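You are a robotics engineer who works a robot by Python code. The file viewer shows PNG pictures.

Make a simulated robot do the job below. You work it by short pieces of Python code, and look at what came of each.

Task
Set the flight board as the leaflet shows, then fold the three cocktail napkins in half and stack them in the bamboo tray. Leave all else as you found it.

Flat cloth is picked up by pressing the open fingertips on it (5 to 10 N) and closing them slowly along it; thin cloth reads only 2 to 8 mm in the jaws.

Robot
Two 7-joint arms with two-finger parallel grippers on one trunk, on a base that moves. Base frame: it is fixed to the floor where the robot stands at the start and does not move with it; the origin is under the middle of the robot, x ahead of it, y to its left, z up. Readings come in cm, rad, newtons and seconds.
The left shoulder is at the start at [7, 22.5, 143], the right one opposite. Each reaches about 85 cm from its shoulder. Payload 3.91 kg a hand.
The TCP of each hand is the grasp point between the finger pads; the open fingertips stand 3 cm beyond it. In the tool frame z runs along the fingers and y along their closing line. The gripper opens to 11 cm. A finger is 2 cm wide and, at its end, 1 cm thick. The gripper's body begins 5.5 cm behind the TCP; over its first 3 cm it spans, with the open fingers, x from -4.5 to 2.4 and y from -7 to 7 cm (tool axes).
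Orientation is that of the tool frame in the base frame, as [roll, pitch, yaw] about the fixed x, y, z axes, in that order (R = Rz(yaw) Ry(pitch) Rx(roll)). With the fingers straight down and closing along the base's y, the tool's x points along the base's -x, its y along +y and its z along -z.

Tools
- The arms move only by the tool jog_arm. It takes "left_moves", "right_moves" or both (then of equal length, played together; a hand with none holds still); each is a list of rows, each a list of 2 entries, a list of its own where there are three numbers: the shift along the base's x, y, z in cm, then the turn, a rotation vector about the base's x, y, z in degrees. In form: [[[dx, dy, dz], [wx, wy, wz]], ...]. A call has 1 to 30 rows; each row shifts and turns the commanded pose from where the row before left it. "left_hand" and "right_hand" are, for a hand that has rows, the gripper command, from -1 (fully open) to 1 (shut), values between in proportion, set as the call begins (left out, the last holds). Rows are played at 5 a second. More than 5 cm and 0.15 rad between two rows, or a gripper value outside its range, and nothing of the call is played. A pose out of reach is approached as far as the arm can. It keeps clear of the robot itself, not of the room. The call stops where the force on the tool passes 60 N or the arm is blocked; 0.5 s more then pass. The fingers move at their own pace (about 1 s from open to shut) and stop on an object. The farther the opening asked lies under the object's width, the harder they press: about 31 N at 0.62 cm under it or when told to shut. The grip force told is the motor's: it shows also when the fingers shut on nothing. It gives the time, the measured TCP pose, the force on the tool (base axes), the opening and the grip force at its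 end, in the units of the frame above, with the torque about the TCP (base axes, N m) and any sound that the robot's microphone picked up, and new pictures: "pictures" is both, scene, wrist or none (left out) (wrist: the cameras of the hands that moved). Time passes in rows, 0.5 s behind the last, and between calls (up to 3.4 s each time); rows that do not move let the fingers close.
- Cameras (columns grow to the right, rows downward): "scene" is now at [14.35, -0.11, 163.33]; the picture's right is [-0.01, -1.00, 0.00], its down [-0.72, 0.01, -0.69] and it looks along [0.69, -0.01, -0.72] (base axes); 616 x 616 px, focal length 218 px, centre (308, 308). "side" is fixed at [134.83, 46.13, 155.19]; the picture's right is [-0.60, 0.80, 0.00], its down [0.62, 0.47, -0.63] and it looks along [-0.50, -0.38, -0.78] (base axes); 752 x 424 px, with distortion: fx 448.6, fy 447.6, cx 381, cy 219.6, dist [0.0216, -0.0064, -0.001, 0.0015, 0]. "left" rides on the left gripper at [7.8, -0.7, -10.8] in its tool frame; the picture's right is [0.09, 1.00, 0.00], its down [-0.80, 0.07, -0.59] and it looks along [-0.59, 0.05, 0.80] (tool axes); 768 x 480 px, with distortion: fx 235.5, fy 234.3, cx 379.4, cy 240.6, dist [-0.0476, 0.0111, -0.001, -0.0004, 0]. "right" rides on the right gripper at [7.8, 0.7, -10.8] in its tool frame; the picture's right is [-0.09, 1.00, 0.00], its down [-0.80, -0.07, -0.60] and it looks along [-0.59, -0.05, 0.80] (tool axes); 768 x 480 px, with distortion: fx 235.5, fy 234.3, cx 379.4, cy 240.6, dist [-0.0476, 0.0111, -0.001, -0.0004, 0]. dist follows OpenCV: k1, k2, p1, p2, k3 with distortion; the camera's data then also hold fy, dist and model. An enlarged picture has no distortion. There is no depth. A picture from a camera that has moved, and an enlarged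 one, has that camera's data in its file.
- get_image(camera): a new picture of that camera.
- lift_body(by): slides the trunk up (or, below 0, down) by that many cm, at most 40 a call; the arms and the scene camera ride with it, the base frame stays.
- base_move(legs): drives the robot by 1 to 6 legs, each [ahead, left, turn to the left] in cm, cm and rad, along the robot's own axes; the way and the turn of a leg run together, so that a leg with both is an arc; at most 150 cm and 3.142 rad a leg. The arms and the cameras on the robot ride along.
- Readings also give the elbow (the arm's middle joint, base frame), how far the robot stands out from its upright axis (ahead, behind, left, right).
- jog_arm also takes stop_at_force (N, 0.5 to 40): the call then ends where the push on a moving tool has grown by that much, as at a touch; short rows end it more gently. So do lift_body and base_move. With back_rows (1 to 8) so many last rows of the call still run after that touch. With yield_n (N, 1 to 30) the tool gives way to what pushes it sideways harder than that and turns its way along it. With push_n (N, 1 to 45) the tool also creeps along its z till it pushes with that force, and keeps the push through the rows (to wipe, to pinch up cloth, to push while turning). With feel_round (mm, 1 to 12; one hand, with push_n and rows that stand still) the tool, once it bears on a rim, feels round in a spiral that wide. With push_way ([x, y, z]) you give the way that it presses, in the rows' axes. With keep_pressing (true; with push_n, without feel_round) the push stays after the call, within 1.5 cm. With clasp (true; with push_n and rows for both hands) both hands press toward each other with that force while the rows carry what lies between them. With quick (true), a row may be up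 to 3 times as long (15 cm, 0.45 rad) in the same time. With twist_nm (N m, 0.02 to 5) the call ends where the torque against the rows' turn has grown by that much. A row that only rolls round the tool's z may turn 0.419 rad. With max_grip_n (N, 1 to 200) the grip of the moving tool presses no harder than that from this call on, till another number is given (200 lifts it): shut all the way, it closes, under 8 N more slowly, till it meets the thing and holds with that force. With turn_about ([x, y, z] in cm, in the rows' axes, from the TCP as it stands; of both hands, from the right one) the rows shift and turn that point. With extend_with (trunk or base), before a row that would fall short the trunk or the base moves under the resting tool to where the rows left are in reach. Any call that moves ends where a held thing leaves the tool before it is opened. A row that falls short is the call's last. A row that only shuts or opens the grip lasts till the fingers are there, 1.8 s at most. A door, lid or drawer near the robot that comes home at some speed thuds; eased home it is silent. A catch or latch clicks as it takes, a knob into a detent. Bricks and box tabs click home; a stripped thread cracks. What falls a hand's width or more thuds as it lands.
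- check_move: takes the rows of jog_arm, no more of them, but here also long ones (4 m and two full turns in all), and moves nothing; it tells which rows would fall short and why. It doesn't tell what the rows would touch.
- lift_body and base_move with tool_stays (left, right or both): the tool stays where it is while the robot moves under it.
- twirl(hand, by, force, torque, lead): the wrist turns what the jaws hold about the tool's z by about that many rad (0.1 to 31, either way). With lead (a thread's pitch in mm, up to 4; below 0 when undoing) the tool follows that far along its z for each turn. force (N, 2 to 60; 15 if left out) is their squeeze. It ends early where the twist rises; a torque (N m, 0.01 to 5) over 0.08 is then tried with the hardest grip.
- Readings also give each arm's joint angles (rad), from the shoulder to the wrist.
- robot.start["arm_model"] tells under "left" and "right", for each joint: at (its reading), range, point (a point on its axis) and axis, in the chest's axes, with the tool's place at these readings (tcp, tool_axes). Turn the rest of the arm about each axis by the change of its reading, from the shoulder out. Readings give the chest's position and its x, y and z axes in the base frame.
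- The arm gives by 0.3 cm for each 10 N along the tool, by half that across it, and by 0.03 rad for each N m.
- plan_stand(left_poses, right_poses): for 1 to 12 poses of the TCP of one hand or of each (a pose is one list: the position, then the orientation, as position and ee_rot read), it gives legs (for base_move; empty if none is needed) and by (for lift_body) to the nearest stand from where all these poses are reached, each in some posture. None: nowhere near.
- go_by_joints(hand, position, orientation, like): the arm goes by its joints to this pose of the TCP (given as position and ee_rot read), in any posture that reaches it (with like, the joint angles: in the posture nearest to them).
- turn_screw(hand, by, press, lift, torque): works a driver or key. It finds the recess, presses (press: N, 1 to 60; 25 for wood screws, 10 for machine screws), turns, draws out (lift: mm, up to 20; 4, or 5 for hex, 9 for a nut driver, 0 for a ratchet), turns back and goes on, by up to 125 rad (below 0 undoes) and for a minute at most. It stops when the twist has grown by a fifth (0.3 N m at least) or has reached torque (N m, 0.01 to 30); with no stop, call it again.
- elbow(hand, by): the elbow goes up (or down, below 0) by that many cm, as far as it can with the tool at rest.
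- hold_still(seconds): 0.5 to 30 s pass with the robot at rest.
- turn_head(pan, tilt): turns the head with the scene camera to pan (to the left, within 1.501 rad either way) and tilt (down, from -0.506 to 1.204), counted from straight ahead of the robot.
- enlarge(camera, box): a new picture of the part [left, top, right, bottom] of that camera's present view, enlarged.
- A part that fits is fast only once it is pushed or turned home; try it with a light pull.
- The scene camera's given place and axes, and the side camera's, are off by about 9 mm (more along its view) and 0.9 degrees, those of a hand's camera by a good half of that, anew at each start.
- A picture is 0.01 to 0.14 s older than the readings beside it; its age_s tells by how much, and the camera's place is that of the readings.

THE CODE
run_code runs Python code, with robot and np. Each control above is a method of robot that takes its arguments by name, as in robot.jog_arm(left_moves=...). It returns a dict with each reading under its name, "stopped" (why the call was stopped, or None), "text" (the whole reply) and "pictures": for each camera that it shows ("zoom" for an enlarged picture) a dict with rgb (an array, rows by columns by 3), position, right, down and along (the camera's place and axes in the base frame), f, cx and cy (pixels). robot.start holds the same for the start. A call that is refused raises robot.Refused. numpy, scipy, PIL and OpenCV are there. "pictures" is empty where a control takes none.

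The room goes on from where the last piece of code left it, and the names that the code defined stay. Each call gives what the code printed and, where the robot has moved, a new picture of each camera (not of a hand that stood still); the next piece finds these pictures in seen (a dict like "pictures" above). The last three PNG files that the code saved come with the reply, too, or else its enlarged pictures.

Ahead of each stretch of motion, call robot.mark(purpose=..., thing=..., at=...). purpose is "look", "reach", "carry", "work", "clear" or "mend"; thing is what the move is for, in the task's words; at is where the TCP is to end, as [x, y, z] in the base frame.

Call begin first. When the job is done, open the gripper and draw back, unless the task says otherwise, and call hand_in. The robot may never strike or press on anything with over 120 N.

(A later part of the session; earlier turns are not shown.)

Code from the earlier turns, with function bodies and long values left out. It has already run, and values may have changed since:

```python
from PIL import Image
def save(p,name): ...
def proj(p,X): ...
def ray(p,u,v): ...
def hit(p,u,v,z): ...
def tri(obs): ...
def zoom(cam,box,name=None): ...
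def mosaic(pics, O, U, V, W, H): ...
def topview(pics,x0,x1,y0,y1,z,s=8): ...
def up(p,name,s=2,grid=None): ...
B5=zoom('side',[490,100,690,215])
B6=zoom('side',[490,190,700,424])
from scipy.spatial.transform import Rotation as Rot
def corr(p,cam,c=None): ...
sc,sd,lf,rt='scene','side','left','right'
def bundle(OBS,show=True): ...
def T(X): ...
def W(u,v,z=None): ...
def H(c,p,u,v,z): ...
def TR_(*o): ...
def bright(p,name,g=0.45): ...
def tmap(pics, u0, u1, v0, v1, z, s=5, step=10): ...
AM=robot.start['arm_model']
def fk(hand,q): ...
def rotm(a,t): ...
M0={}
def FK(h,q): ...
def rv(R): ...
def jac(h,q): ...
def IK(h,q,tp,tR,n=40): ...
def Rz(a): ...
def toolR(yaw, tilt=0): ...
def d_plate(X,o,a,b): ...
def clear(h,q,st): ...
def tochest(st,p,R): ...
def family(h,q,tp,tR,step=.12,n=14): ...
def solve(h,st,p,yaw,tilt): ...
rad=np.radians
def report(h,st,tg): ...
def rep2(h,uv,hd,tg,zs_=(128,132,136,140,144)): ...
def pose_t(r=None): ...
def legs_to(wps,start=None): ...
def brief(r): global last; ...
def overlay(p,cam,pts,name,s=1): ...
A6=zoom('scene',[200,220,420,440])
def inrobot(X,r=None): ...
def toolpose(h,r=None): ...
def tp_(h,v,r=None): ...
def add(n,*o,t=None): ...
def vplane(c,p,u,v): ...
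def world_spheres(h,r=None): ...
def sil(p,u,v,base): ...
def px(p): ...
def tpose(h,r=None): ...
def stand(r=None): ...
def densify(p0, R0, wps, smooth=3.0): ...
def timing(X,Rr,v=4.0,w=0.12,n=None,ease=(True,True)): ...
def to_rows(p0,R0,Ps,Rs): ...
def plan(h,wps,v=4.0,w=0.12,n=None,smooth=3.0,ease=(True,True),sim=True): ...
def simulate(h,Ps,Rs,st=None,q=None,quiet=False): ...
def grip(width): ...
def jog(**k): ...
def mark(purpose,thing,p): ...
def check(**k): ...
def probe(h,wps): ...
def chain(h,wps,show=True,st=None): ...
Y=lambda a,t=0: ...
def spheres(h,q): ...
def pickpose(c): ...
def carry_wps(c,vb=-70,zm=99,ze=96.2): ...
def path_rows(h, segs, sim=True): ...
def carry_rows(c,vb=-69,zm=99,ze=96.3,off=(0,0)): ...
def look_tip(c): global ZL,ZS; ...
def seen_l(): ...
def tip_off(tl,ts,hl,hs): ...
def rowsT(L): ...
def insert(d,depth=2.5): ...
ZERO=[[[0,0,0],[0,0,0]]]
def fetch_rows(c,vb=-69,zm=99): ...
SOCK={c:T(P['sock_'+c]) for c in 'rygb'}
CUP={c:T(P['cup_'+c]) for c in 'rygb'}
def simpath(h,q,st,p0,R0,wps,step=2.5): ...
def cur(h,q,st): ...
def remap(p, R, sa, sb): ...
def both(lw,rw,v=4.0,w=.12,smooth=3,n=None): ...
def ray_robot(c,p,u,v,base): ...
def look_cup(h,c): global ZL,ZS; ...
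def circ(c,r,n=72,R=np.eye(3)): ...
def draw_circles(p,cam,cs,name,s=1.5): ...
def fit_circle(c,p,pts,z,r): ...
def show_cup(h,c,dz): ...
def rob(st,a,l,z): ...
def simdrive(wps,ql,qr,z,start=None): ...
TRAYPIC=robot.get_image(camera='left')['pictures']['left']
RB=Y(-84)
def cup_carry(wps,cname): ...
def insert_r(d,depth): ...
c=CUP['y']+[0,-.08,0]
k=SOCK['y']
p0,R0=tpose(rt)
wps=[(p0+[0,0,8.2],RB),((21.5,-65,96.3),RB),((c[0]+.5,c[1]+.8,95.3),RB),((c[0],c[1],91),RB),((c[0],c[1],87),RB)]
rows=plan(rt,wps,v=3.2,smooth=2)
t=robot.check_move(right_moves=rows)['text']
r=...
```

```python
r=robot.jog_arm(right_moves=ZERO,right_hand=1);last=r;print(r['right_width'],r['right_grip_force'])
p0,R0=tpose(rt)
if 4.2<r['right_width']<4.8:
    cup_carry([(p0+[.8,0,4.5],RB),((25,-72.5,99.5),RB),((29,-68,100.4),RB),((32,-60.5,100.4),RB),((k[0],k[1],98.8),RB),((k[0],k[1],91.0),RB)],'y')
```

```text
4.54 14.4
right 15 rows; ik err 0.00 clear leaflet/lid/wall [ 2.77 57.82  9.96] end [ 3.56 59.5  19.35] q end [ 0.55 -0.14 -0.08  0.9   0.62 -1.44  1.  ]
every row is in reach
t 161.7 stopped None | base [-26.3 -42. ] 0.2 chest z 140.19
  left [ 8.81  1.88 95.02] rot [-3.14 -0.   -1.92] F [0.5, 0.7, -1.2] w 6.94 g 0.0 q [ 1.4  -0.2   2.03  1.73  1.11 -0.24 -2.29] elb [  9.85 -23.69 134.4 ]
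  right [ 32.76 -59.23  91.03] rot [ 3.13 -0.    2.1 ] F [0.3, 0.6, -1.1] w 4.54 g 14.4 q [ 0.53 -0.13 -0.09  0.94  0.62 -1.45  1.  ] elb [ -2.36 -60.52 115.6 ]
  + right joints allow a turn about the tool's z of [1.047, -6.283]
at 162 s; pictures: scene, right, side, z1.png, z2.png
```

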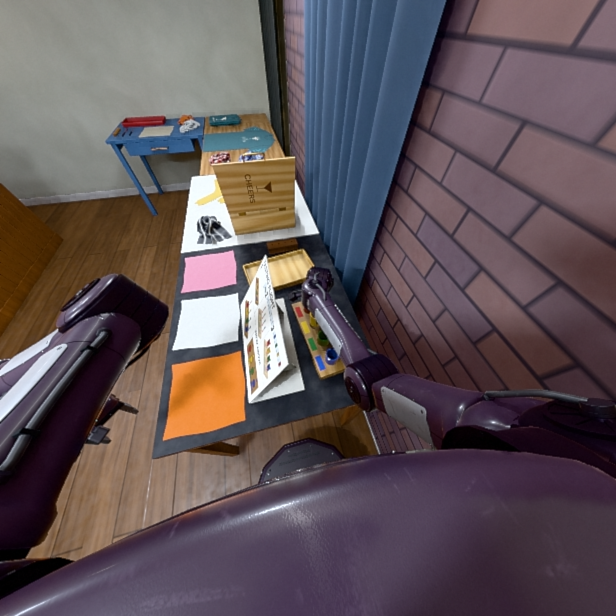

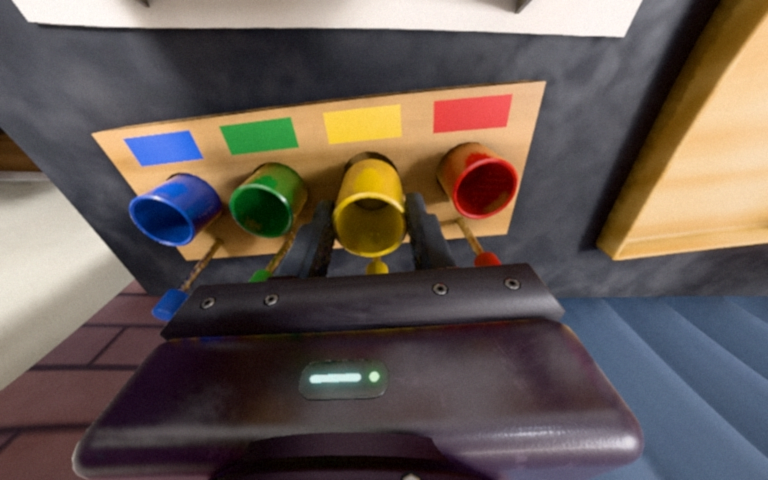

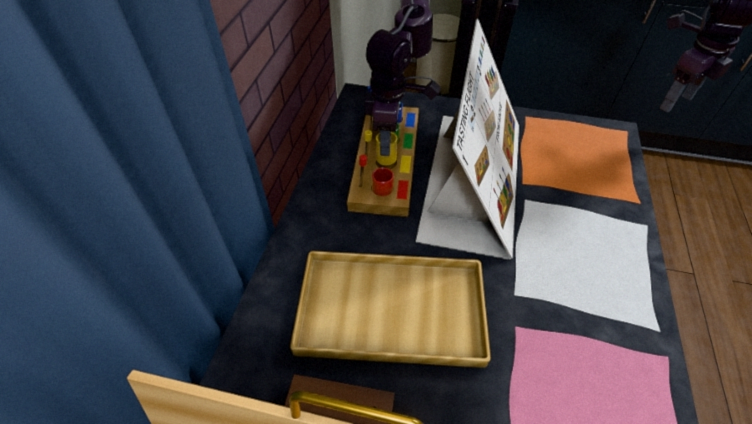

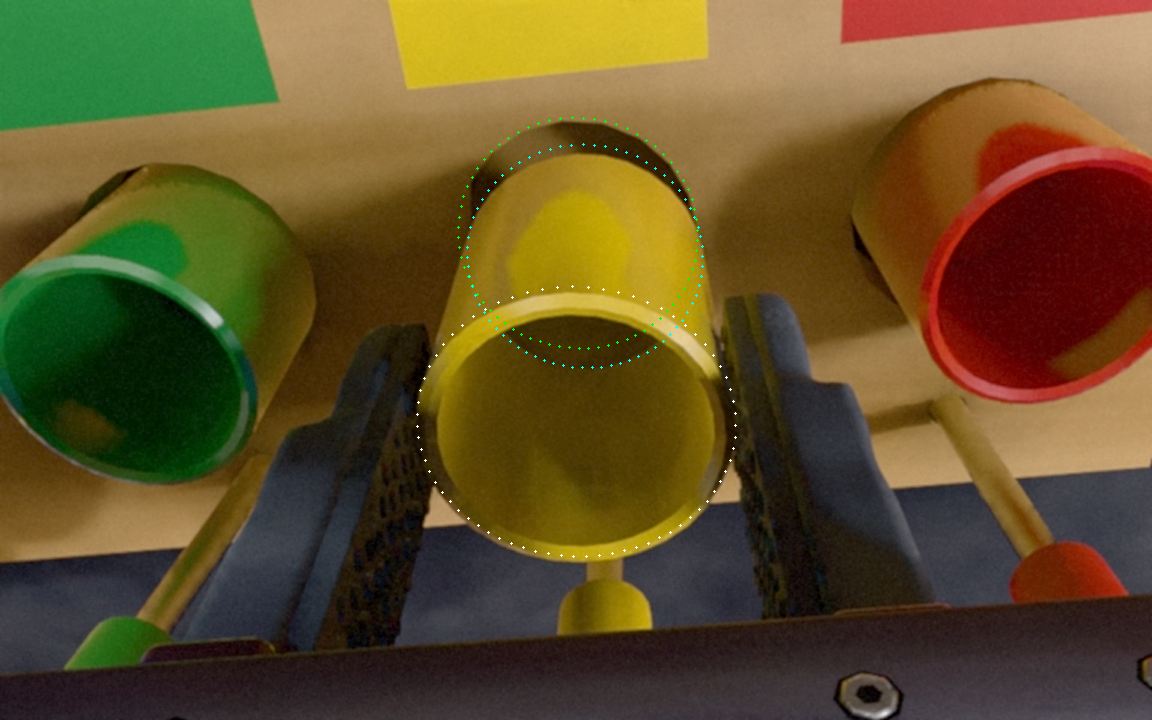

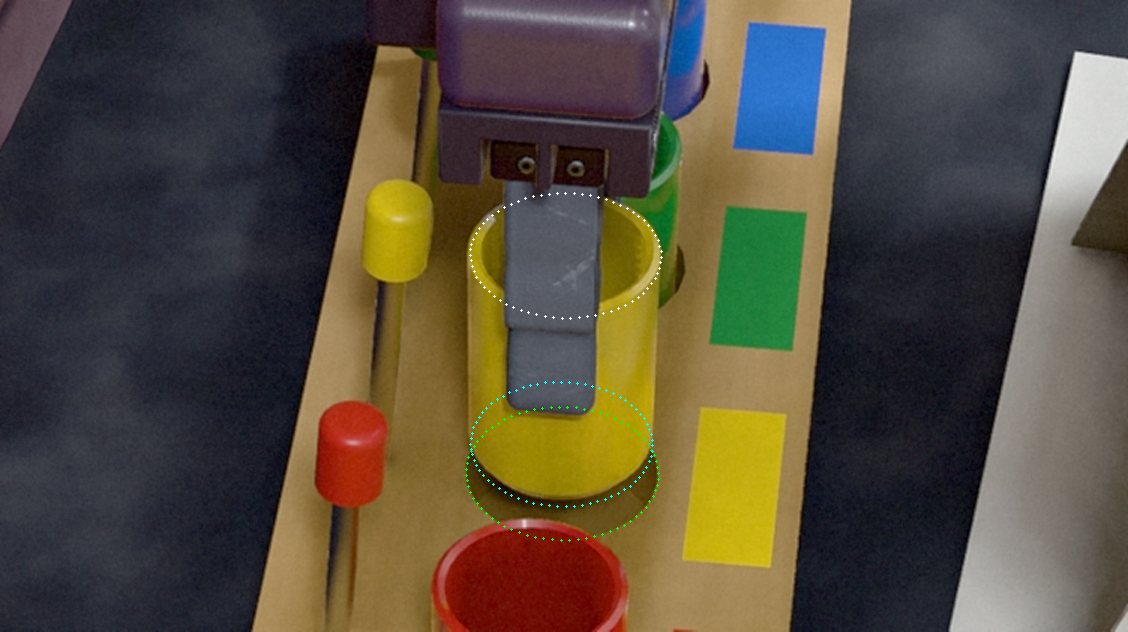

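```python
r=insert_r(np.array([-.07,.06,-1.13]),2.3);look_cup(rt,'y')
```

```text
t 163.9 stopped None | base [-26.3 -42. ] 0.2 chest z 140.2
  left [ 8.75  1.88 95.05] rot [-3.14 -0.   -1.92] F [0.9, 0.8, -1.4] w 6.94 g 0.1 q [ 1.4  -0.2   2.03  1.73  1.11 -0.24 -2.29] elb [  9.85 -23.69 134.4 ]
  right [ 32.68 -59.13  87.75] rot [ 3.14 -0.    2.1 ] F [0.5, -0.9, 4.0] w 4.54 g 14.4 q [ 0.56 -0.16 -0.01  0.8   0.56 -1.33  1.02] elb [ -1.76 -59.91 116.2 ]
  + right joints allow a turn about the tool's z of [0.873, -6.283]
at 164 s; pictures: scene, right, side, z1.png, z2.png
```

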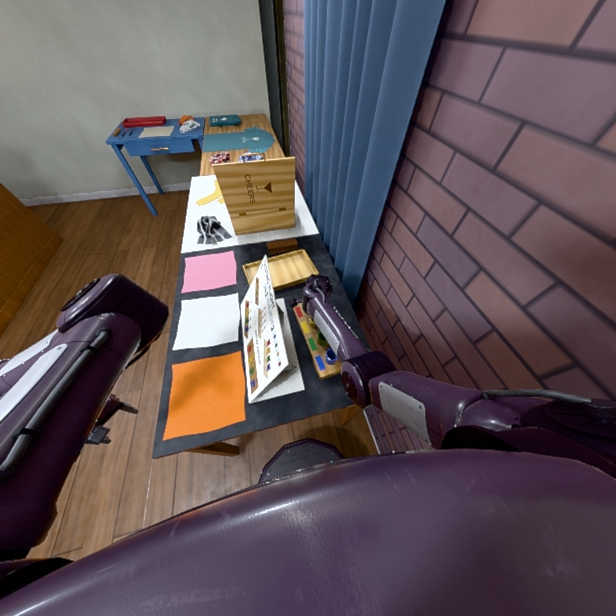

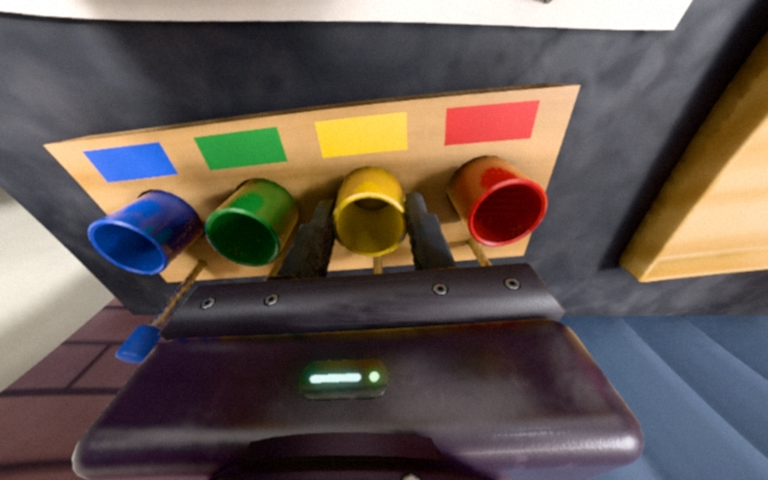

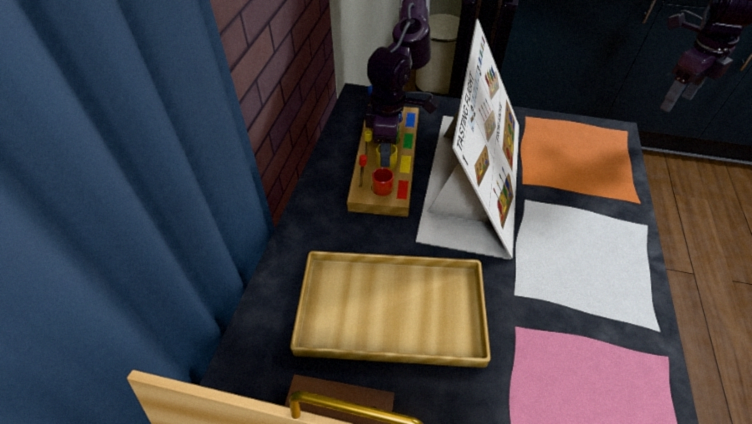

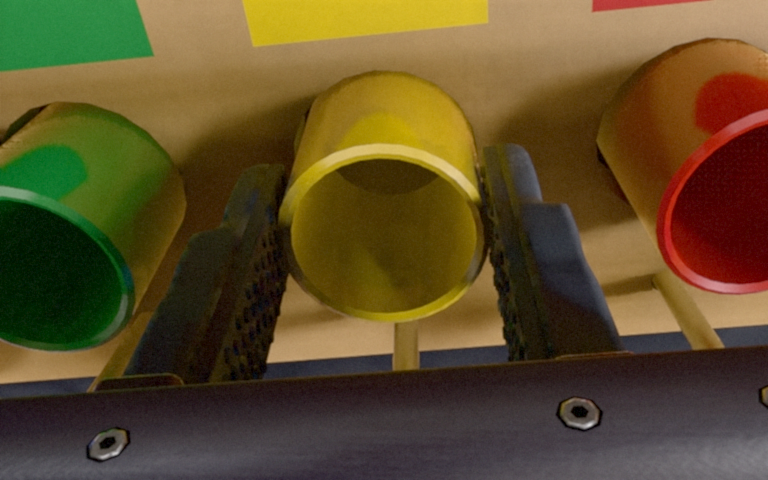

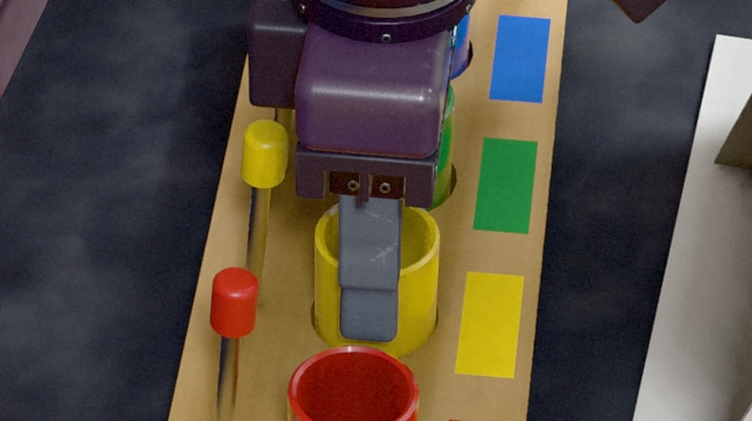

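```python
zt=[corr(zoom('side',[280,240,500,380]),sd)]
a_=tmap(zt,50,84,-72,-28,82.7,16,2);b_=tmap([corr(TRAYPIC,lf)],50,84,-72,-28,82.7,16,2)
Image.fromarray(np.hstack([a_,b_])).save('z1.png')
Image.fromarray(tmap([corr(A6,sc),corr(B6,sd),corr(B5,sd)],0,95,-32,2,79.9,15,5)).save('z2.png')
```

```text
at 164 s; pictures: z1.png, z2.png
```

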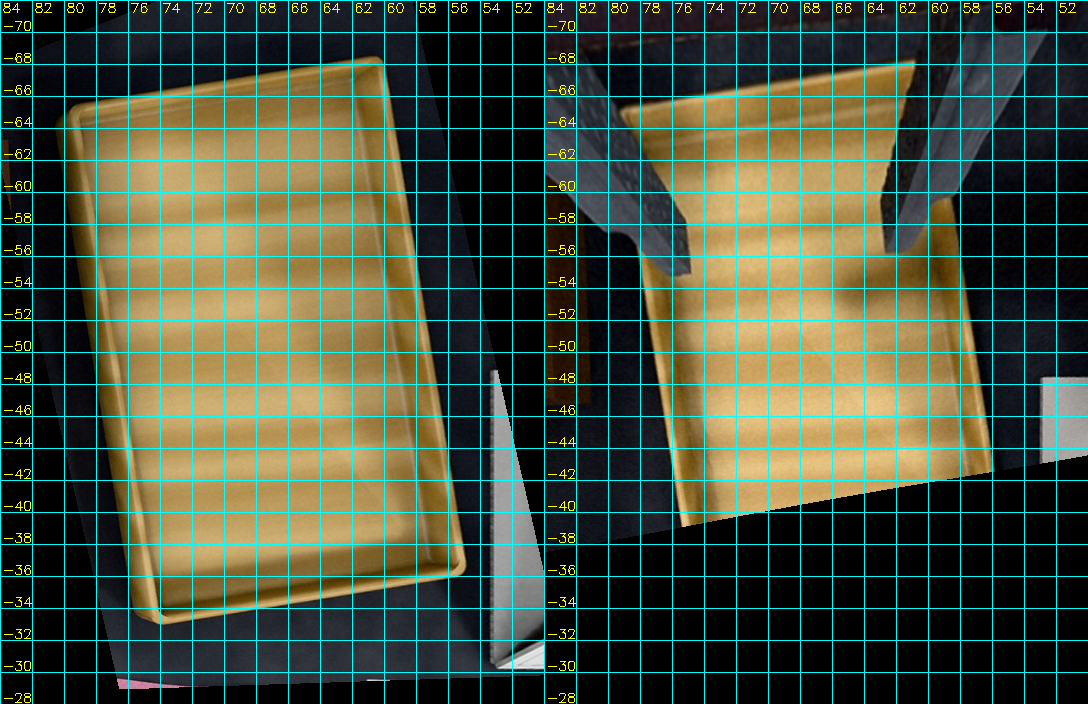

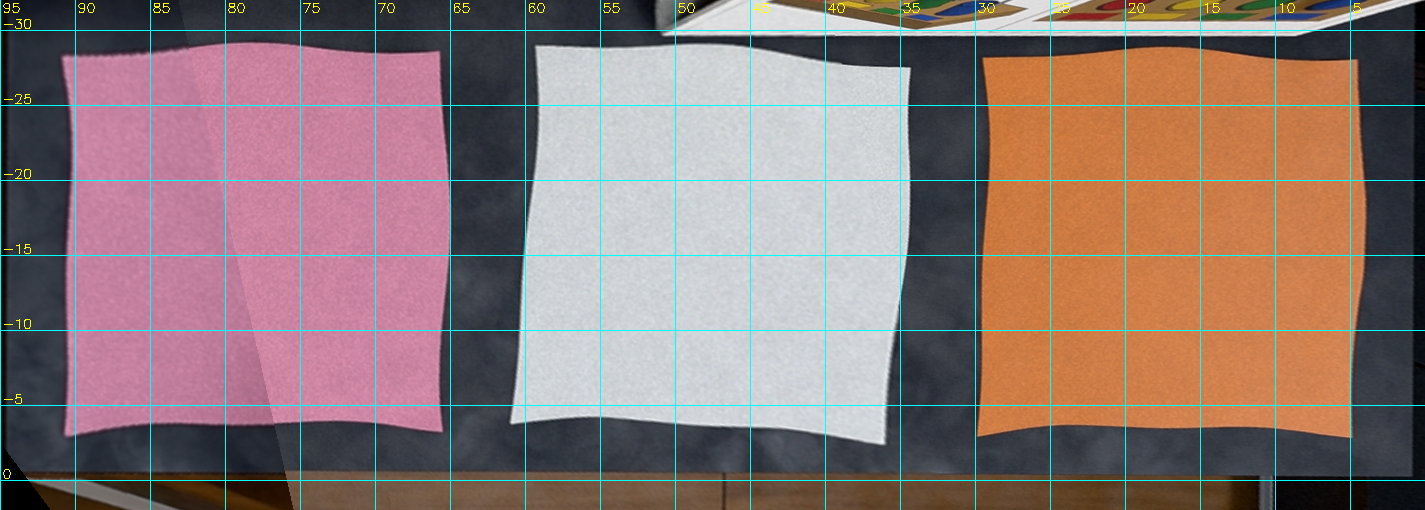

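```python
FW=2.0
TC=np.array([67.26,-50.75]);ta=rad(9.2);A_=np.array([np.sin(ta),-np.cos(ta),0]);B_=np.array([np.cos(ta),np.sin(ta),0]);ZF=80.4
def tray_pose(a,b,ztip,lean):
    # fingertip point (a,b,z) in the tray; the hand's body leans by 'lean' degrees toward +b
    R=rotm(A_,rad(lean))@Y(-90+9.2)
    if (-R[:,2])@B_*lean<0: R=rotm(A_,-rad(lean))@Y(-90+9.2)
    tip=np.r_[TC,0]+a*A_+b*B_+[0,0,ztip];return tip-3*R[:,2],R
def armarm(ql,qr):
    a=spheres(lf,ql);b=spheres(rt,qr);D=np.linalg.norm(a[:,None,:3]-b[None,:,:3],axis=2)-a[:,None,3]-b[None,:,3];return D.min()
KEY=[(-4.5,96.5),(-4.0,92),(1,86),(5.5,81.5),(6.5,86)]
QN={lf:np.array(AM[lf]['at']),rt:np.array(AM[rt]['at'])}
def seed(h,st,p,R,q=None):
    tp,tR=tochest(st,p,R);q=QN[h].copy() if q is None else np.array(q,float);t0,R0,_,_=FK(h,q);w=rv(tR@R0.T)
    for s in np.linspace(.1,1,10): q,e=IK(h,q,t0+(tp-t0)*s,Rot.from_rotvec(w*s).as_matrix()@R0,10 if s<1 else 40)
    return q,e
def evalst(st,lb,la,ql0=None,qr0=None,show=False):
    ql,qr=ql0,qr0;out=[]
    for i,(b,z) in enumerate(KEY):
        ql,e1=seed(lf,st,*tray_pose(9.5,b,z,lb),ql);qr,e2=seed(rt,st,*tray_pose(-9.5,b,z,la),qr)
        cl,cr=clear(lf,ql,st),clear(rt,qr,st);out.append([max(e1,e2),armarm(ql,qr),min(cl[0],cr[0]),min(cl[1],cr[1]),ql[5],qr[5],ql[3],qr[3]])
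        if show: print(ql,qr,np.array(out[-1][:4]))
    o=np.array(out);return 'e %.1f arms %.1f leaf %.1f lid %.1f q6 L %.2f R %.2f q4min L %.2f R %.2f'%(o[:,0].max(),*o[:,1:].min(0))
for (u,v,hd) in[(57,-1.5,-90),(57,-1,-100),(57,0,-110),(57,0,-75)]:
    for z in(130,136,142):
        for lb,la in[(0,0),(20,0),(30,5)]:
            print((u,v,hd),z,(lb,la),evalst(np.array([u,v,rad(hd),z]),lb,la))
```

```text
(57, -1.5, -90) 130 (0, 0) e 1.8 arms -5.5 leaf 1.5 lid 17.3 q6 L -1.93 R -2.01 q4min L 1.14 R 1.27
(57, -1.5, -90) 130 (20, 0) e 1.8 arms -4.5 leaf 1.5 lid 12.4 q6 L -1.86 R -2.01 q4min L 1.18 R 1.27
(57, -1.5, -90) 130 (30, 5) e 2.4 arms -5.9 leaf 2.1 lid 9.7 q6 L -1.84 R -2.01 q4min L 1.14 R 1.20
(57, -1.5, -90) 136 (0, 0) e 0.0 arms -5.9 leaf 2.2 lid 16.3 q6 L -1.78 R -1.94 q4min L 0.93 R 1.07
(57, -1.5, -90) 136 (20, 0) e 0.0 arms -4.7 leaf 2.2 lid 12.4 q6 L -1.72 R -1.94 q4min L 0.97 R 1.07
(57, -1.5, -90) 136 (30, 5) e 0.0 arms -5.9 leaf 3.1 lid 9.7 q6 L -1.71 R -1.98 q4min L 0.92 R 1.00
(57, -1.5, -90) 142 (0, 0) e 0.0 arms -3.8 leaf 2.2 lid 14.5 q6 L -1.62 R -1.78 q4min L 0.60 R 0.80
(57, -1.5, -90) 142 (20, 0) e 0.0 arms -2.5 leaf 2.2 lid 12.4 q6 L -1.56 R -1.78 q4min L 0.64 R 0.80
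(57, -1.5, -90) 142 (30, 5) e 0.0 arms -2.9 leaf 3.1 lid 9.7 q6 L -1.56 R -1.82 q4min L 0.54 R 0.70
(57, -1, -100) 130 (0, 0) e 0.9 arms -5.5 leaf 1.9 lid 17.6 q6 L -2.00 R -2.01 q4min L 1.31 R 1.09
(57, -1, -100) 130 (20, 0) e 0.9 arms -5.4 leaf 1.9 lid 12.4 q6 L -1.92 R -2.01 q4min L 1.33 R 1.09
(57, -1, -100) 130 (30, 5) e 1.3 arms -6.9 leaf 2.7 lid 9.7 q6 L -1.91 R -2.01 q4min L 1.30 R 1.06
(57, -1, -100) 136 (0, 0) e 0.8 arms -5.5 leaf 2.2 lid 17.0 q6 L -1.85 R -1.90 q4min L 1.13 R 0.84
(57, -1, -100) 136 (20, 0) e 0.8 arms -5.2 leaf 2.2 lid 12.4 q6 L -1.78 R -1.90 q4min L 1.15 R 0.84
(57, -1, -100) 136 (30, 5) e 1.3 arms -6.6 leaf 3.1 lid 9.7 q6 L -1.77 R -1.93 q4min L 1.09 R 0.84
(57, -1, -100) 142 (0, 0) e 2.2 arms -3.7 leaf 2.2 lid 15.9 q6 L -1.69 R -1.74 q4min L 0.87 R 0.62
(57, -1, -100) 142 (20, 0) e 2.2 arms -2.6 leaf 2.2 lid 12.4 q6 L -1.63 R -1.74 q4min L 0.88 R 0.62
(57, -1, -100) 142 (30, 5) e 3.0 arms -3.4 leaf 3.1 lid 9.7 q6 L -1.63 R -1.78 q4min L 0.80 R 0.67
(57, 0, -110) 130 (0, 0) e 3.9 arms -5.5 leaf 2.2 lid 18.1 q6 L -2.01 R -2.00 q4min L 1.43 R 1.12
(57, 0, -110) 130 (20, 0) e 3.9 arms -5.3 leaf 2.2 lid 12.5 q6 L -1.97 R -2.00 q4min L 1.43 R 1.12
(57, 0, -110) 130 (30, 5) e 4.3 arms -7.4 leaf 3.1 lid 9.8 q6 L -1.96 R -2.01 q4min L 1.39 R 1.11
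(57, 0, -110) 136 (0, 0) e 4.3 arms -4.2 leaf 2.2 lid 18.1 q6 L -1.89 R -1.84 q4min L 1.26 R 0.92
(57, 0, -110) 136 (20, 0) e 4.3 arms -5.0 leaf 2.2 lid 12.5 q6 L -1.82 R -1.84 q4min L 1.25 R 0.92
(57, 0, -110) 136 (30, 5) e 4.7 arms -7.1 leaf 3.1 lid 9.8 q6 L -1.82 R -1.86 q4min L 1.19 R 0.94
(57, 0, -110) 142 (0, 0) e 6.4 arms -4.0 leaf 2.2 lid 17.6 q6 L -1.73 R -1.69 q4min L 1.03 R 0.73
(57, 0, -110) 142 (20, 0) e 6.4 arms -3.3 leaf 2.2 lid 12.5 q6 L -1.67 R -1.69 q4min L 1.01 R 0.73
(57, 0, -110) 142 (30, 5) e 6.9 arms -5.0 leaf 3.1 lid 9.8 q6 L -1.68 R -1.71 q4min L 0.93 R 0.76
(57, 0, -75) 130 (0, 0) e 2.5 arms 0.1 leaf 1.1 lid 11.3 q6 L -1.58 R -2.01 q4min L 0.27 R 1.48
(57, 0, -75) 130 (20, 0) e 2.9 arms 0.2 leaf 1.1 lid 8.3 q6 L -1.78 R -2.01 q4min L 0.48 R 1.48
(57, 0, -75) 130 (30, 5) e 4.3 arms -1.6 leaf 1.5 lid 8.8 q6 L -1.97 R -2.01 q4min L 0.55 R 1.42
(57, 0, -75) 136 (0, 0) e 1.3 arms -2.9 leaf 2.2 lid 14.1 q6 L -1.48 R -1.98 q4min L 0.20 R 1.30
(57, 0, -75) 136 (20, 0) e 0.4 arms 2.9 leaf 2.2 lid 7.0 q6 L -1.51 R -1.98 q4min L 0.03 R 1.30
(57, 0, -75) 136 (30, 5) e 0.8 arms 3.2 leaf 3.1 lid 5.5 q6 L -1.47 R -2.01 q4min L 0.03 R 1.24
(57, 0, -75) 142 (0, 0) e 3.7 arms -0.8 leaf 2.2 lid 14.1 q6 L -1.41 R -1.81 q4min L 0.03 R 1.07
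(57, 0, -75) 142 (20, 0) e 2.7 arms 1.7 leaf 2.2 lid 9.7 q6 L -1.34 R -1.81 q4min L 0.03 R 1.07
(57, 0, -75) 142 (30, 5) e 3.1 arms 1.5 leaf 3.1 lid 7.6 q6 L -1.33 R -1.85 q4min L 0.03 R 1.00
at 164 s; pictures: none, as the robot has not moved
```

```python
rng=np.random.default_rng(0)
def allsol(h,st,p,R,n=25):
    tp,tR=tochest(st,p,R);lim=M0[h][4];out=[]
    for i in range(n):
        q=rng.uniform([0,0,-2,.5,-1.3,-1.7,-2],[1.5,1.5,2,1.6,1.3,1.0,2]);q,e=IK(h,q,tp,tR,50)
        if e<.05 and not any(np.abs(q-o).max()<.3 for o in out):
            out+=family(h,q,tp,tR,step=.2,n=25)
    return out
def track(h,st,q,poses):
    Q=[];em=0
    for p,R in poses:
        q,e=seed(h,st,p,R,q);Q.append(q);em=max(em,e)
    return np.array(Q),em
st=np.array([57,-1.5,rad(-90),138.])
PL=[tray_pose(9.5,b,z,10) for b,z in KEY];PR=[tray_pose(-9.5,b,z,0) for b,z in KEY]
SL=allsol(lf,st,*PL[0]);SR=allsol(rt,st,*PR[0])
def desc(h,Q): return np.round(FK(h,Q)[2][3]@Rz(st[2]).T+[st[0],st[1],st[3]])
TL=[(track(lf,st,q,PL)) for q in SL[::2]];TRr=[(track(rt,st,q,PR)) for q in SR[::2]]
for h,TT in((lf,TL),(rt,TRr)):
    for i,(Q,e) in enumerate(TT):
        c=np.array([clear(h,q,st) for q in Q]).min(0)
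        print(h,i,'e %.1f'%e,Q[0],Q[3],desc(h,Q[0]),desc(h,Q[3]),np.round(c[:2],1))
Mx=np.array([[min(armarm(a,b) for a,b in zip(QL,QR)) for QR,_ in TRr] for QL,_ in TL]);print(np.round(Mx).astype(int))
```

```text
left 0 e 0.0 [ 1.75  0.11 -2.51  1.14 -0.56  0.54  3.  ] [ 1.37  0.19 -2.57  0.85 -0.4   0.49  2.8 ] [ 81. -38. 142.] [ 84. -37. 131.] [13.1  8.9]
left 1 e 0.0 [ 1.69  0.15 -2.37  1.11 -0.7   0.48  2.88] [ 1.35  0.21 -2.49  0.83 -0.47  0.47  2.73] [ 83. -38. 140.] [ 85. -37. 130.] [13.1  8.4]
left 2 e 0.0 [ 1.59  0.21 -2.14  1.05 -0.91  0.37  2.7 ] [ 1.29  0.25 -2.27  0.78 -0.66  0.4   2.53] [ 84. -38. 138.] [ 85. -36. 129.] [13.1  6.7]
left 3 e 0.0 [ 1.48  0.24 -1.9   0.99 -1.09  0.22  2.53] [ 1.21  0.27 -2.03  0.7  -0.82  0.29  2.33] [ 85. -38. 135.] [ 86. -35. 127.] [13.1  4.4]
left 4 e 0.0 [ 1.36  0.26 -1.64  0.92 -1.23  0.03  2.39] [ 1.12  0.28 -1.77  0.63 -0.95  0.14  2.13] [ 85. -37. 132.] [ 86. -35. 125.] [13.1  2.6]
left 5 e 0.0 [ 1.25  0.25 -1.37  0.86 -1.33 -0.18  2.27] [ 1.05  0.27 -1.49  0.55 -1.04 -0.04  1.94] [ 85. -36. 129.] [ 86. -34. 123.] [13.1  1.7]
left 6 e 0.0 [ 1.14  0.22 -1.1   0.81 -1.42 -0.41  2.16] [ 0.97  0.26 -1.2   0.51 -1.09 -0.25  1.76] [ 84. -36. 127.] [ 85. -33. 122.] [13.1  1.8]
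left 7 e 0.0 [ 1.06  0.18 -0.86  0.77 -1.47 -0.62  2.08] [ 0.91  0.25 -0.96  0.5  -1.1  -0.44  1.62] [ 83. -35. 125.] [ 85. -32. 121.] [13.1  2.7]
left 8 e 0.0 [ 0.8  -0.09  0.04  0.79 -1.44 -1.49  1.64] [ 0.68  0.16 -0.26  0.62 -0.95 -1.    1.15] [ 77. -31. 119.] [ 84. -28. 116.] [13.1  8. ]
left 9 e 0.0 [ 0.72 -0.17  0.16  0.9  -1.26 -1.63  1.41] [ 0.64  0.13 -0.17  0.66 -0.89 -1.08  1.06] [ 75. -29. 117.] [ 83. -28. 115.] [13.1  8.5]
left 10 e 0.0 [ 0.65 -0.2   0.16  1.02 -1.   -1.68  1.15] [ 0.6   0.1  -0.07  0.71 -0.8  -1.16  0.93] [ 74. -28. 116.] [ 82. -27. 115.] [13.1  9.3]
left 11 e 0.0 [ 0.59 -0.22  0.12  1.11 -0.72 -1.69  0.89] [ 0.55  0.04  0.03  0.78 -0.65 -1.24  0.74] [ 73. -26. 115.] [ 81. -25. 114.] [13.1 10.6]
left 12 e 0.0 [ 0.55 -0.22  0.05  1.17 -0.42 -1.69  0.64] [ 0.51 -0.02  0.1   0.84 -0.44 -1.31  0.51] [ 73. -25. 114.] [ 79. -24. 113.] [13.1 12.4]
left 13 e 0.0 [ 0.53 -0.22 -0.02  1.19 -0.11 -1.69  0.4 ] [ 0.49 -0.07  0.14  0.88 -0.19 -1.34  0.26] [ 73. -25. 114.] [ 78. -24. 113.] [13.1 14.2]
left 14 e 0.0 [ 0.54 -0.22 -0.09  1.19  0.19 -1.69  0.15] [ 0.49 -0.12  0.17  0.89  0.06 -1.35  0.01] [ 73. -25. 114.] [ 76. -24. 113.] [13.1 15.5]
left 15 e 0.0 [ 0.56 -0.22 -0.15  1.15  0.5  -1.69 -0.09] [ 0.51 -0.17  0.2   0.87  0.3  -1.33 -0.23] [ 73. -25. 114.] [ 75. -24. 113.] [12.7 15.6]
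left 16 e 0.0 [ 0.61 -0.23 -0.19  1.09  0.8  -1.69 -0.34] [ 0.55 -0.21  0.26  0.82  0.51 -1.29 -0.45] [ 72. -26. 115.] [ 74. -25. 114.] [12.  15.8]
left 17 e 0.0 [ 0.67 -0.25 -0.2   0.99  1.08 -1.67 -0.6 ] [ 0.6  -0.24  0.32  0.77  0.66 -1.24 -0.62] [ 72. -28. 117.] [ 73. -26. 115.] [11.8 16. ]
left 18 e 0.0 [ 0.74 -0.3  -0.14  0.87  1.32 -1.6  -0.85] [ 0.64 -0.26  0.39  0.73  0.76 -1.19 -0.74] [ 70. -29. 118.] [ 72. -27. 116.] [11.9 16.1]
left 19 e 0.0 [ 0.82 -0.38  0.05  0.77  1.47 -1.44 -1.07] [ 0.68 -0.28  0.46  0.7   0.83 -1.14 -0.84] [ 69. -30. 121.] [ 72. -28. 117.] [12.3 16.3]
right 0 e 0.0 [ 0.44 -0.01 -1.06  1.56  1.07 -2.01 -0.17] [ 0.23 -0.4  -0.78  0.94  0.54 -1.36  0.16] [ 36. -22. 111.] [ 48. -16. 112.] [ 2.2 21.7]
right 1 e 0.0 [ 0.35 -0.03 -0.95  1.61  0.8  -1.95 -0.  ] [ 0.23 -0.4  -0.78  0.94  0.54 -1.36  0.16] [ 37. -20. 110.] [ 48. -16. 112.] [ 2.2 21.7]
right 2 e 0.0 [ 0.26 -0.06 -0.83  1.65  0.49 -1.91  0.19] [ 0.24 -0.38 -0.79  0.96  0.44 -1.38  0.26] [ 38. -17. 110.] [ 47. -16. 112.] [ 2.2 21.7]
right 3 e 0.0 [ 0.2  -0.1  -0.72  1.67  0.18 -1.89  0.4 ] [ 0.25 -0.33 -0.81  0.99  0.2  -1.4   0.5 ] [ 39. -16. 109.] [ 46. -17. 111.] [ 2.2 21.7]
right 4 e 0.0 [ 0.15 -0.16 -0.61  1.67 -0.14 -1.89  0.6 ] [ 0.28 -0.29 -0.8   1.   -0.06 -1.41  0.74] [ 40. -14. 109.] [ 45. -17. 111.] [ 2.2 21.7]
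right 5 e 0.0 [ 0.12 -0.24 -0.49  1.65 -0.46 -1.91  0.8 ] [ 0.32 -0.28 -0.8   0.98 -0.3  -1.4   0.98] [ 42. -13. 110.] [ 44. -19. 111.] [ 2.2 21.7]
right 6 e 0.0 [ 0.11 -0.32 -0.38  1.61 -0.77 -1.94  1.  ] [ 0.38 -0.27 -0.82  0.94 -0.54 -1.36  1.21] [ 45. -13. 110.] [ 44. -20. 112.] [ 2.2 21.7]
right 7 e 0.0 [ 0.11 -0.4  -0.28  1.57 -1.   -1.99  1.14] [ 0.43 -0.26 -0.84  0.9  -0.69 -1.32  1.38] [ 47. -13. 111.] [ 44. -21. 113.] [ 1.8 21.7]
right 8 e 0.0 [ 1.6   0.02 -2.01  1.55 -1.13  0.04  2.94] [ 1.09 -0.4  -2.05  0.73 -1.06 -0.09  2.62] [ 36. -38. 138.] [ 48. -32. 125.] [ 2.2 20. ]
right 9 e 0.0 [ 1.42  0.08 -1.8   1.5  -1.32 -0.13  2.83] [ 1.08 -0.4  -2.03  0.72 -1.07 -0.11  2.6 ] [ 34. -38. 133.] [ 48. -32. 125.] [ 2.2 20.1]
right 10 e 0.0 [ 1.27  0.1  -1.61  1.46 -1.47 -0.29  2.76] [ 1.01 -0.36 -1.84  0.68 -1.13 -0.29  2.46] [ 33. -37. 129.] [ 47. -31. 123.] [ 2.2 20.8]
[[ 4  4  4  4  4  4  4  4  2  2  2]
 [ 4  4  4  4  4  4  4  4  2  2  2]
 [ 4  4  4  4  4  4  4  4  3  2  2]
 [ 4  4  4  4  4  4  4  4  3  3  3]
 [ 4  4  4  4  4  4  4  4  3  3  3]
 [ 4  4  4  4  4  4  4  4  3  3  3]
 [ 4  4  4  4  4  4  4  4  3  3  3]
 [ 4  4  4  4  4  4  4  4  3  3  4]
 [ 3  3  3  4  4  4  4  4  2  2  3]
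 [ 2  2  2  3  3  3  3  3  1  2  2]
 [ 1  1  1  1  1  1  1  1  1  1  1]
 [-1 -1 -1  0  0  0  0  1 -1 -1  0]
 [-2 -2 -2 -2 -2 -2 -1 -1 -2 -2 -2]
 [-4 -4 -4 -4 -3 -3 -3 -3 -4 -4 -4]
 [-5 -5 -5 -5 -5 -4 -4 -4 -5 -5 -5]
 [-6 -6 -6 -6 -6 -5 -5 -5 -6 -6 -6]
 [-6 -6 -6 -6 -6 -6 -6 -6 -7 -7 -7]
 [-5 -5 -5 -5 -5 -5 -5 -5 -9 -9 -8]
 [-6 -6 -6 -5 -5 -5 -5 -5 -9 -9 -8]
 [-6 -6 -6 -6 -5 -5 -5 -5 -9 -9 -9]]
at 164 s; pictures: none, as the robot has not moved
```

```python
def ev2(st,keys,ql0,qr0,show=False):
    QL,e1=track(lf,st,np.array(ql0),[tray_pose(9.5,b,z,l) for b,z,l in keys]);QR,e2=track(rt,st,np.array(qr0),[tray_pose(-9.5,b,z,l*.5) for b,z,l in keys])
    cl=np.array([clear(lf,q,st) for q in QL]).min(0);cr=np.array([clear(rt,q,st) for q in QR]).min(0)
    if show: print(QL,'\n',QR)
    return 'e %.1f %.1f arms %.1f leaf %.1f lid %.1f | L q4min %.2f q5 %.2f..%.2f q7max %.2f | R q6 %.2f q4min %.2f'%(e1,e2,min(armarm(a,b) for a,b in zip(QL,QR)),min(cl[0],cr[0]),cl[1],QL[:,3].min(),QL[:,4].min(),QL[:,4].max(),QL[:,6].max(),QR[:,5].min(),QR[:,3].min())
KP=[(-2,95,0),(-5,92,8),(1,85.5,8),(6.2,81.3,4),(7.2,85,0),(-2,95,0)]
KM=[(5,95,0),(7,92,0),(1,85.5,0),(-4.4,81.3,0),(-5.2,85,0),(5,95,0)]
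ql0=[1.4,0.25,-1.75,0.95,-1.17,0.1,2.45];qr0=[0.26,-0.06,-0.83,1.6,0.3,-1.7,0.2]
for nm,K in(('+',KP),('-',KM)):
  for (u,v,hd) in[(57,-2,-90),(53,-2,-90),(55,-2,-97),(57,-1,-103)]:
    for z in(136,141):
        print(nm,(u,v,hd),z,ev2(np.array([u,v,rad(hd),z]),K,ql0,qr0))
```

```text
+ (57, -2, -90) 136 e 0.0 0.0 arms 3.2 leaf 2.0 lid 4.6 | L q4min 0.75 q5 -1.30..-0.99 q7max 2.48 | R q6 -1.91 q4min 1.01
+ (57, -2, -90) 141 e 0.0 0.0 arms 3.2 leaf 2.0 lid 8.4 | L q4min 0.41 q5 -1.21..-0.90 q7max 2.43 | R q6 -1.77 q4min 0.79
+ (53, -2, -90) 136 e 0.0 0.1 arms 3.2 leaf 2.0 lid 6.3 | L q4min 0.77 q5 -1.29..-0.98 q7max 2.44 | R q6 -1.89 q4min 0.80
+ (53, -2, -90) 141 e 0.0 1.5 arms 3.2 leaf 2.0 lid 10.0 | L q4min 0.43 q5 -1.20..-0.89 q7max 2.39 | R q6 -1.75 q4min 0.61
+ (55, -2, -97) 136 e 0.0 1.2 arms 3.2 leaf 2.0 lid 3.7 | L q4min 0.97 q5 -1.29..-0.95 q7max 2.54 | R q6 -1.86 q4min 0.84
+ (55, -2, -97) 141 e 0.0 2.6 arms 3.2 leaf 2.0 lid 7.1 | L q4min 0.75 q5 -1.20..-0.86 q7max 2.50 | R q6 -1.74 q4min 0.68
+ (57, -1, -103) 136 e 0.0 2.3 arms 3.2 leaf 2.0 lid 2.5 | L q4min 1.05 q5 -1.29..-0.94 q7max 2.59 | R q6 -1.84 q4min 0.87
+ (57, -1, -103) 141 e 0.0 3.6 arms 3.2 leaf 2.0 lid 6.1 | L q4min 0.85 q5 -1.19..-0.85 q7max 2.55 | R q6 -1.71 q4min 0.72
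- (57, -2, -90) 136 e 3.6 0.0 arms 3.2 leaf 1.6 lid 4.8 | L q4min 0.03 q5 -1.47..-0.92 q7max 2.56 | R q6 -1.86 q4min 1.32
- (57, -2, -90) 141 e 1.5 0.0 arms 1.7 leaf 1.6 lid 7.8 | L q4min 0.31 q5 -1.19..-0.71 q7max 2.78 | R q6 -1.72 q4min 1.17
- (53, -2, -90) 136 e 0.0 0.2 arms 3.2 leaf 1.6 lid 6.2 | L q4min 0.24 q5 -1.29..-1.05 q7max 2.38 | R q6 -1.81 q4min 1.20
- (53, -2, -90) 141 e 0.9 0.1 arms 2.2 leaf -0.0 lid 9.2 | L q4min 0.36 q5 -1.18..-0.68 q7max 2.74 | R q6 -1.68 q4min 1.03
- (55, -2, -97) 136 e 0.0 1.0 arms 3.2 leaf 1.6 lid 4.6 | L q4min 0.65 q5 -1.28..-1.05 q7max 2.47 | R q6 -1.80 q4min 1.17
- (55, -2, -97) 141 e 0.0 0.9 arms 3.2 leaf 0.2 lid 7.3 | L q4min 0.18 q5 -1.24..-0.93 q7max 2.43 | R q6 -1.66 q4min 0.96
- (57, -1, -103) 136 e 0.0 1.9 arms 3.2 leaf 1.6 lid 4.1 | L q4min 0.75 q5 -1.27..-1.05 q7max 2.52 | R q6 -1.78 q4min 1.10
- (57, -1, -103) 141 e 0.0 1.8 arms 3.2 leaf 1.0 lid 7.2 | L q4min 0.40 q5 -1.17..-0.96 q7max 2.48 | R q6 -1.65 q4min 0.86
at 164 s; pictures: none, as the robot has not moved
```

```python
FW=3.2
p0,R0=tpose(rt)
wps=[(p0+[0,0,7.3],RB),((26,-60.5,96),RB),((7,-61,95),Y(-70))]
rows=plan(rt,wps,v=3.8,smooth=3);t=robot.check_move(right_moves=rows)['text'];print(t)
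if t.startswith('every'):
    mark('clear','yellow cup',(7,-61,95))
    r=robot.jog_arm(right_moves=ZERO,right_hand=grip(6.0));last=r;print(r['right_width'])
    r=jog(right_moves=plan(rt,wps,v=3.8,smooth=3))
    ZS=zoom('side',[290,70,460,220],'z1.png');ZC=zoom('scene',[275,280,375,380],'z2.png')
```

```text
right 11 rows; ik err 0.00 clear leaflet/lid/wall [ 2.86 59.33 11.18] end [ 6.41 83.78 11.18] q end [-0.27  0.28 -0.43  2.04  0.88 -1.74  0.85]
every row is in reach
6.02
right 12 rows; ik err 0.00 clear leaflet/lid/wall [ 2.68 59.13 11.1 ] end [ 6.41 83.78 11.1 ] q end [-0.27  0.28 -0.43  2.04  0.88 -1.74  0.85]
t 168.0 stopped None | base [-26.3 -42. ] 0.2 chest z 140.19
  left [ 8.79  1.83 95.05] rot [-3.14 -0.   -1.92] F [0.5, 1.0, -1.5] w 6.94 g 0.1 q [ 1.4  -0.2   2.03  1.73  1.11 -0.24 -2.28] elb [  9.85 -23.69 134.4 ]
  right [  6.98 -60.94  95.02] rot [ 3.14 -0.    2.34] F [1.0, -1.3, 0.3] w 6.02 g 0.0 q [-0.28  0.27 -0.42  2.05  0.85 -1.73  0.87] elb [-25.37 -72.02 111.7 ]
  + right joints allow a turn about the tool's z of [2.443, -0.873]
at 168 s; pictures: scene, right, side, z1.png, z2.png
```

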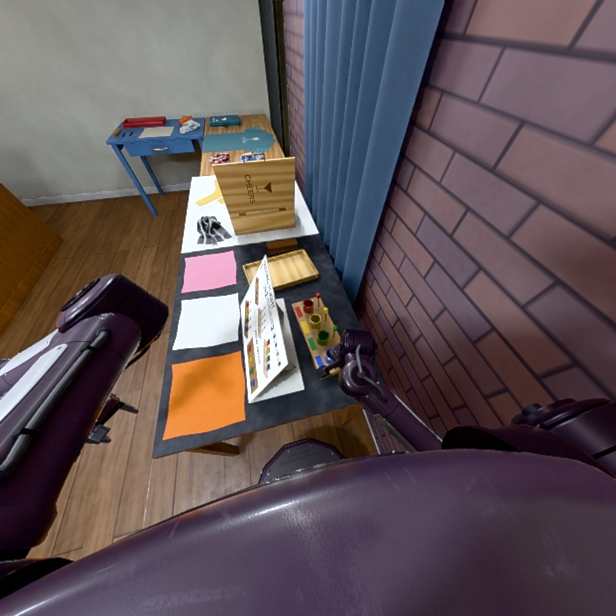

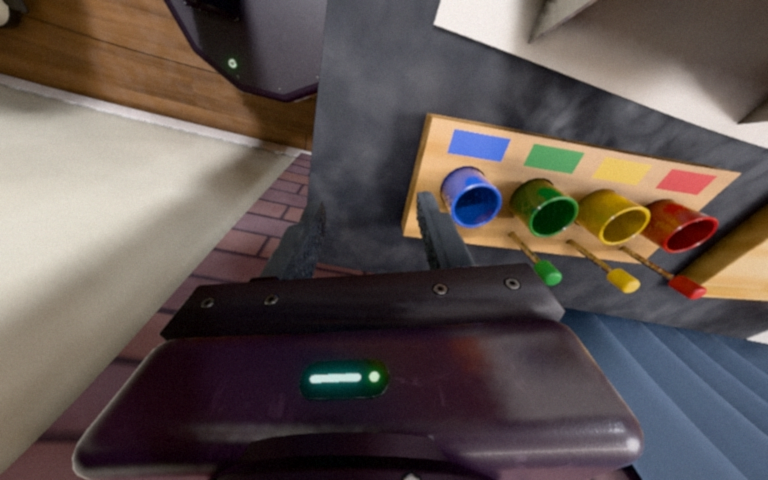

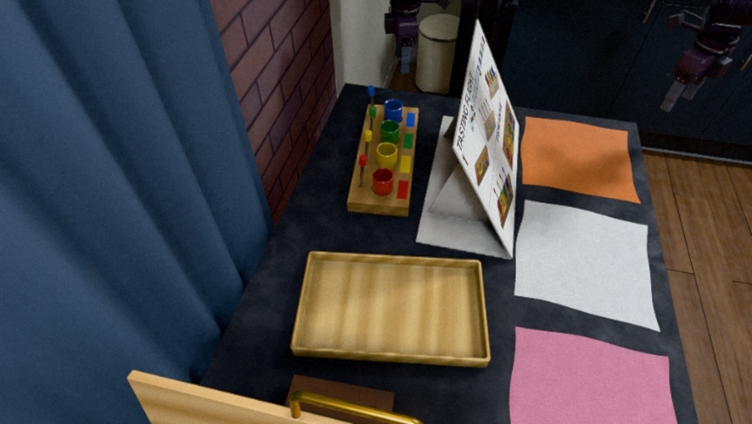

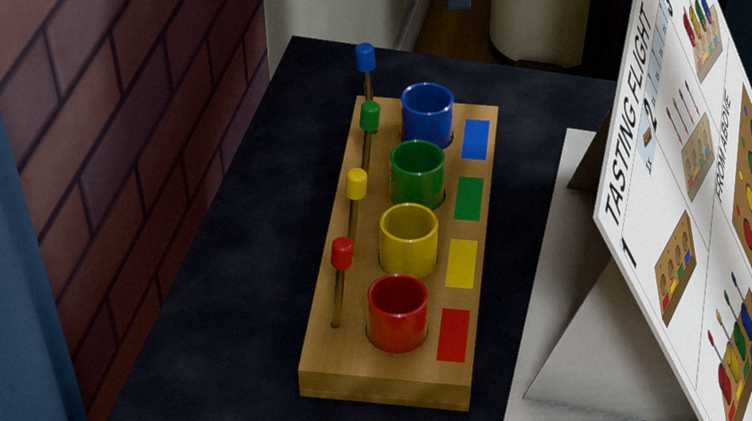

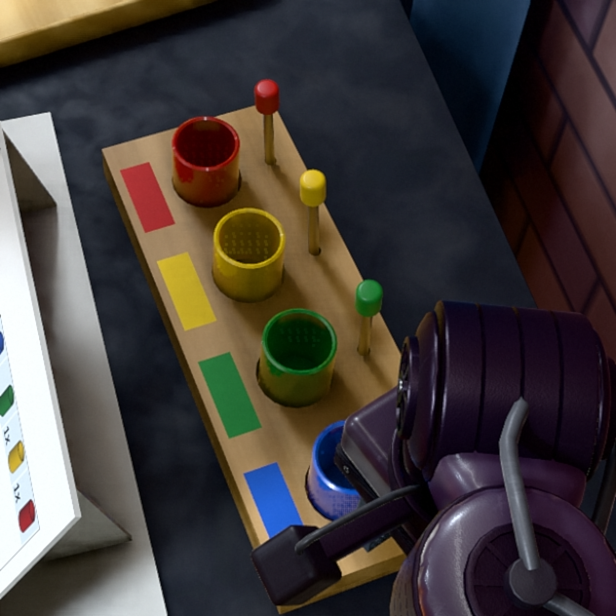

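```python
WP=[(-37,-37,0),(-36,28,-8)]
L=simdrive(WP,np.array(last['left_joint angles']),np.array(last['right_joint angles']),140.2)
mark('reach','orange napkin',(17.0,-25.8,82.9))
r=robot.base_move(legs=L);brief(r)
ST=np.array([57,-2,rad(-91),140.2])
print(ev2(ST,[(-1,94.7,0),(-5,92,8),(1,85.5,8),(6.2,81.3,4),(7.2,85,0),(-1,94.7,0)],ql0,qr0,True))
```

```text
{'leaf': 6.6, 'lid': 83.1, 'wall': 11.6, 'leg': 11.2, 'col': 32.1, 'cupboard': 23.3}
t 173.2 stopped None | base [-35.8  27.4] -7.9 chest z 140.19
  left [ 5.11 66.19 95.02] rot [-3.14 -0.   -2.06] F [0.4, 0.4, -0.4] w 6.94 g 0.0 q [ 1.4  -0.2   2.03  1.73  1.11 -0.24 -2.28] elb [  2.44  40.76 134.4 ]
  right [-5.76  4.33 95.04] rot [ 3.14 -0.    2.19] F [0.4, 0.3, 0.7] w 6.02 g 0.0 q [-0.28  0.27 -0.42  2.05  0.85 -1.73  0.87] elb [-39.51  -2.03 111.7 ]
[[ 1.38  0.21 -1.84  0.87 -1.21  0.05  2.45]
 [ 1.3   0.17 -1.81  0.79 -1.08  0.1   2.41]
 [ 1.19  0.23 -1.86  0.71 -0.96  0.14  2.3 ]
 [ 1.12  0.2  -1.94  0.54 -0.91  0.18  2.23]
 [ 1.21  0.28 -1.92  0.73 -1.01  0.08  2.29]
 [ 1.38  0.21 -1.84  0.87 -1.22  0.05  2.44]] 
 [[ 0.22 -0.15 -0.85  1.5   0.37 -1.77  0.31]
 [ 0.22 -0.07 -0.85  1.49  0.37 -1.74  0.3 ]
 [ 0.24 -0.24 -0.88  1.14  0.36 -1.52  0.36]
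 [ 0.29 -0.4  -0.83  0.81  0.26 -1.32  0.47]
 [ 0.26 -0.38 -0.85  0.97  0.28 -1.42  0.46]
 [ 0.21 -0.15 -0.83  1.51  0.29 -1.77  0.37]]
e 0.0 0.0 arms 3.2 leaf 2.0 lid 7.3 | L q4min 0.54 q5 -1.22..-0.91 q7max 2.45 | R q6 -1.77 q4min 0.81
at 173 s; pictures: scene, right, left, side
```

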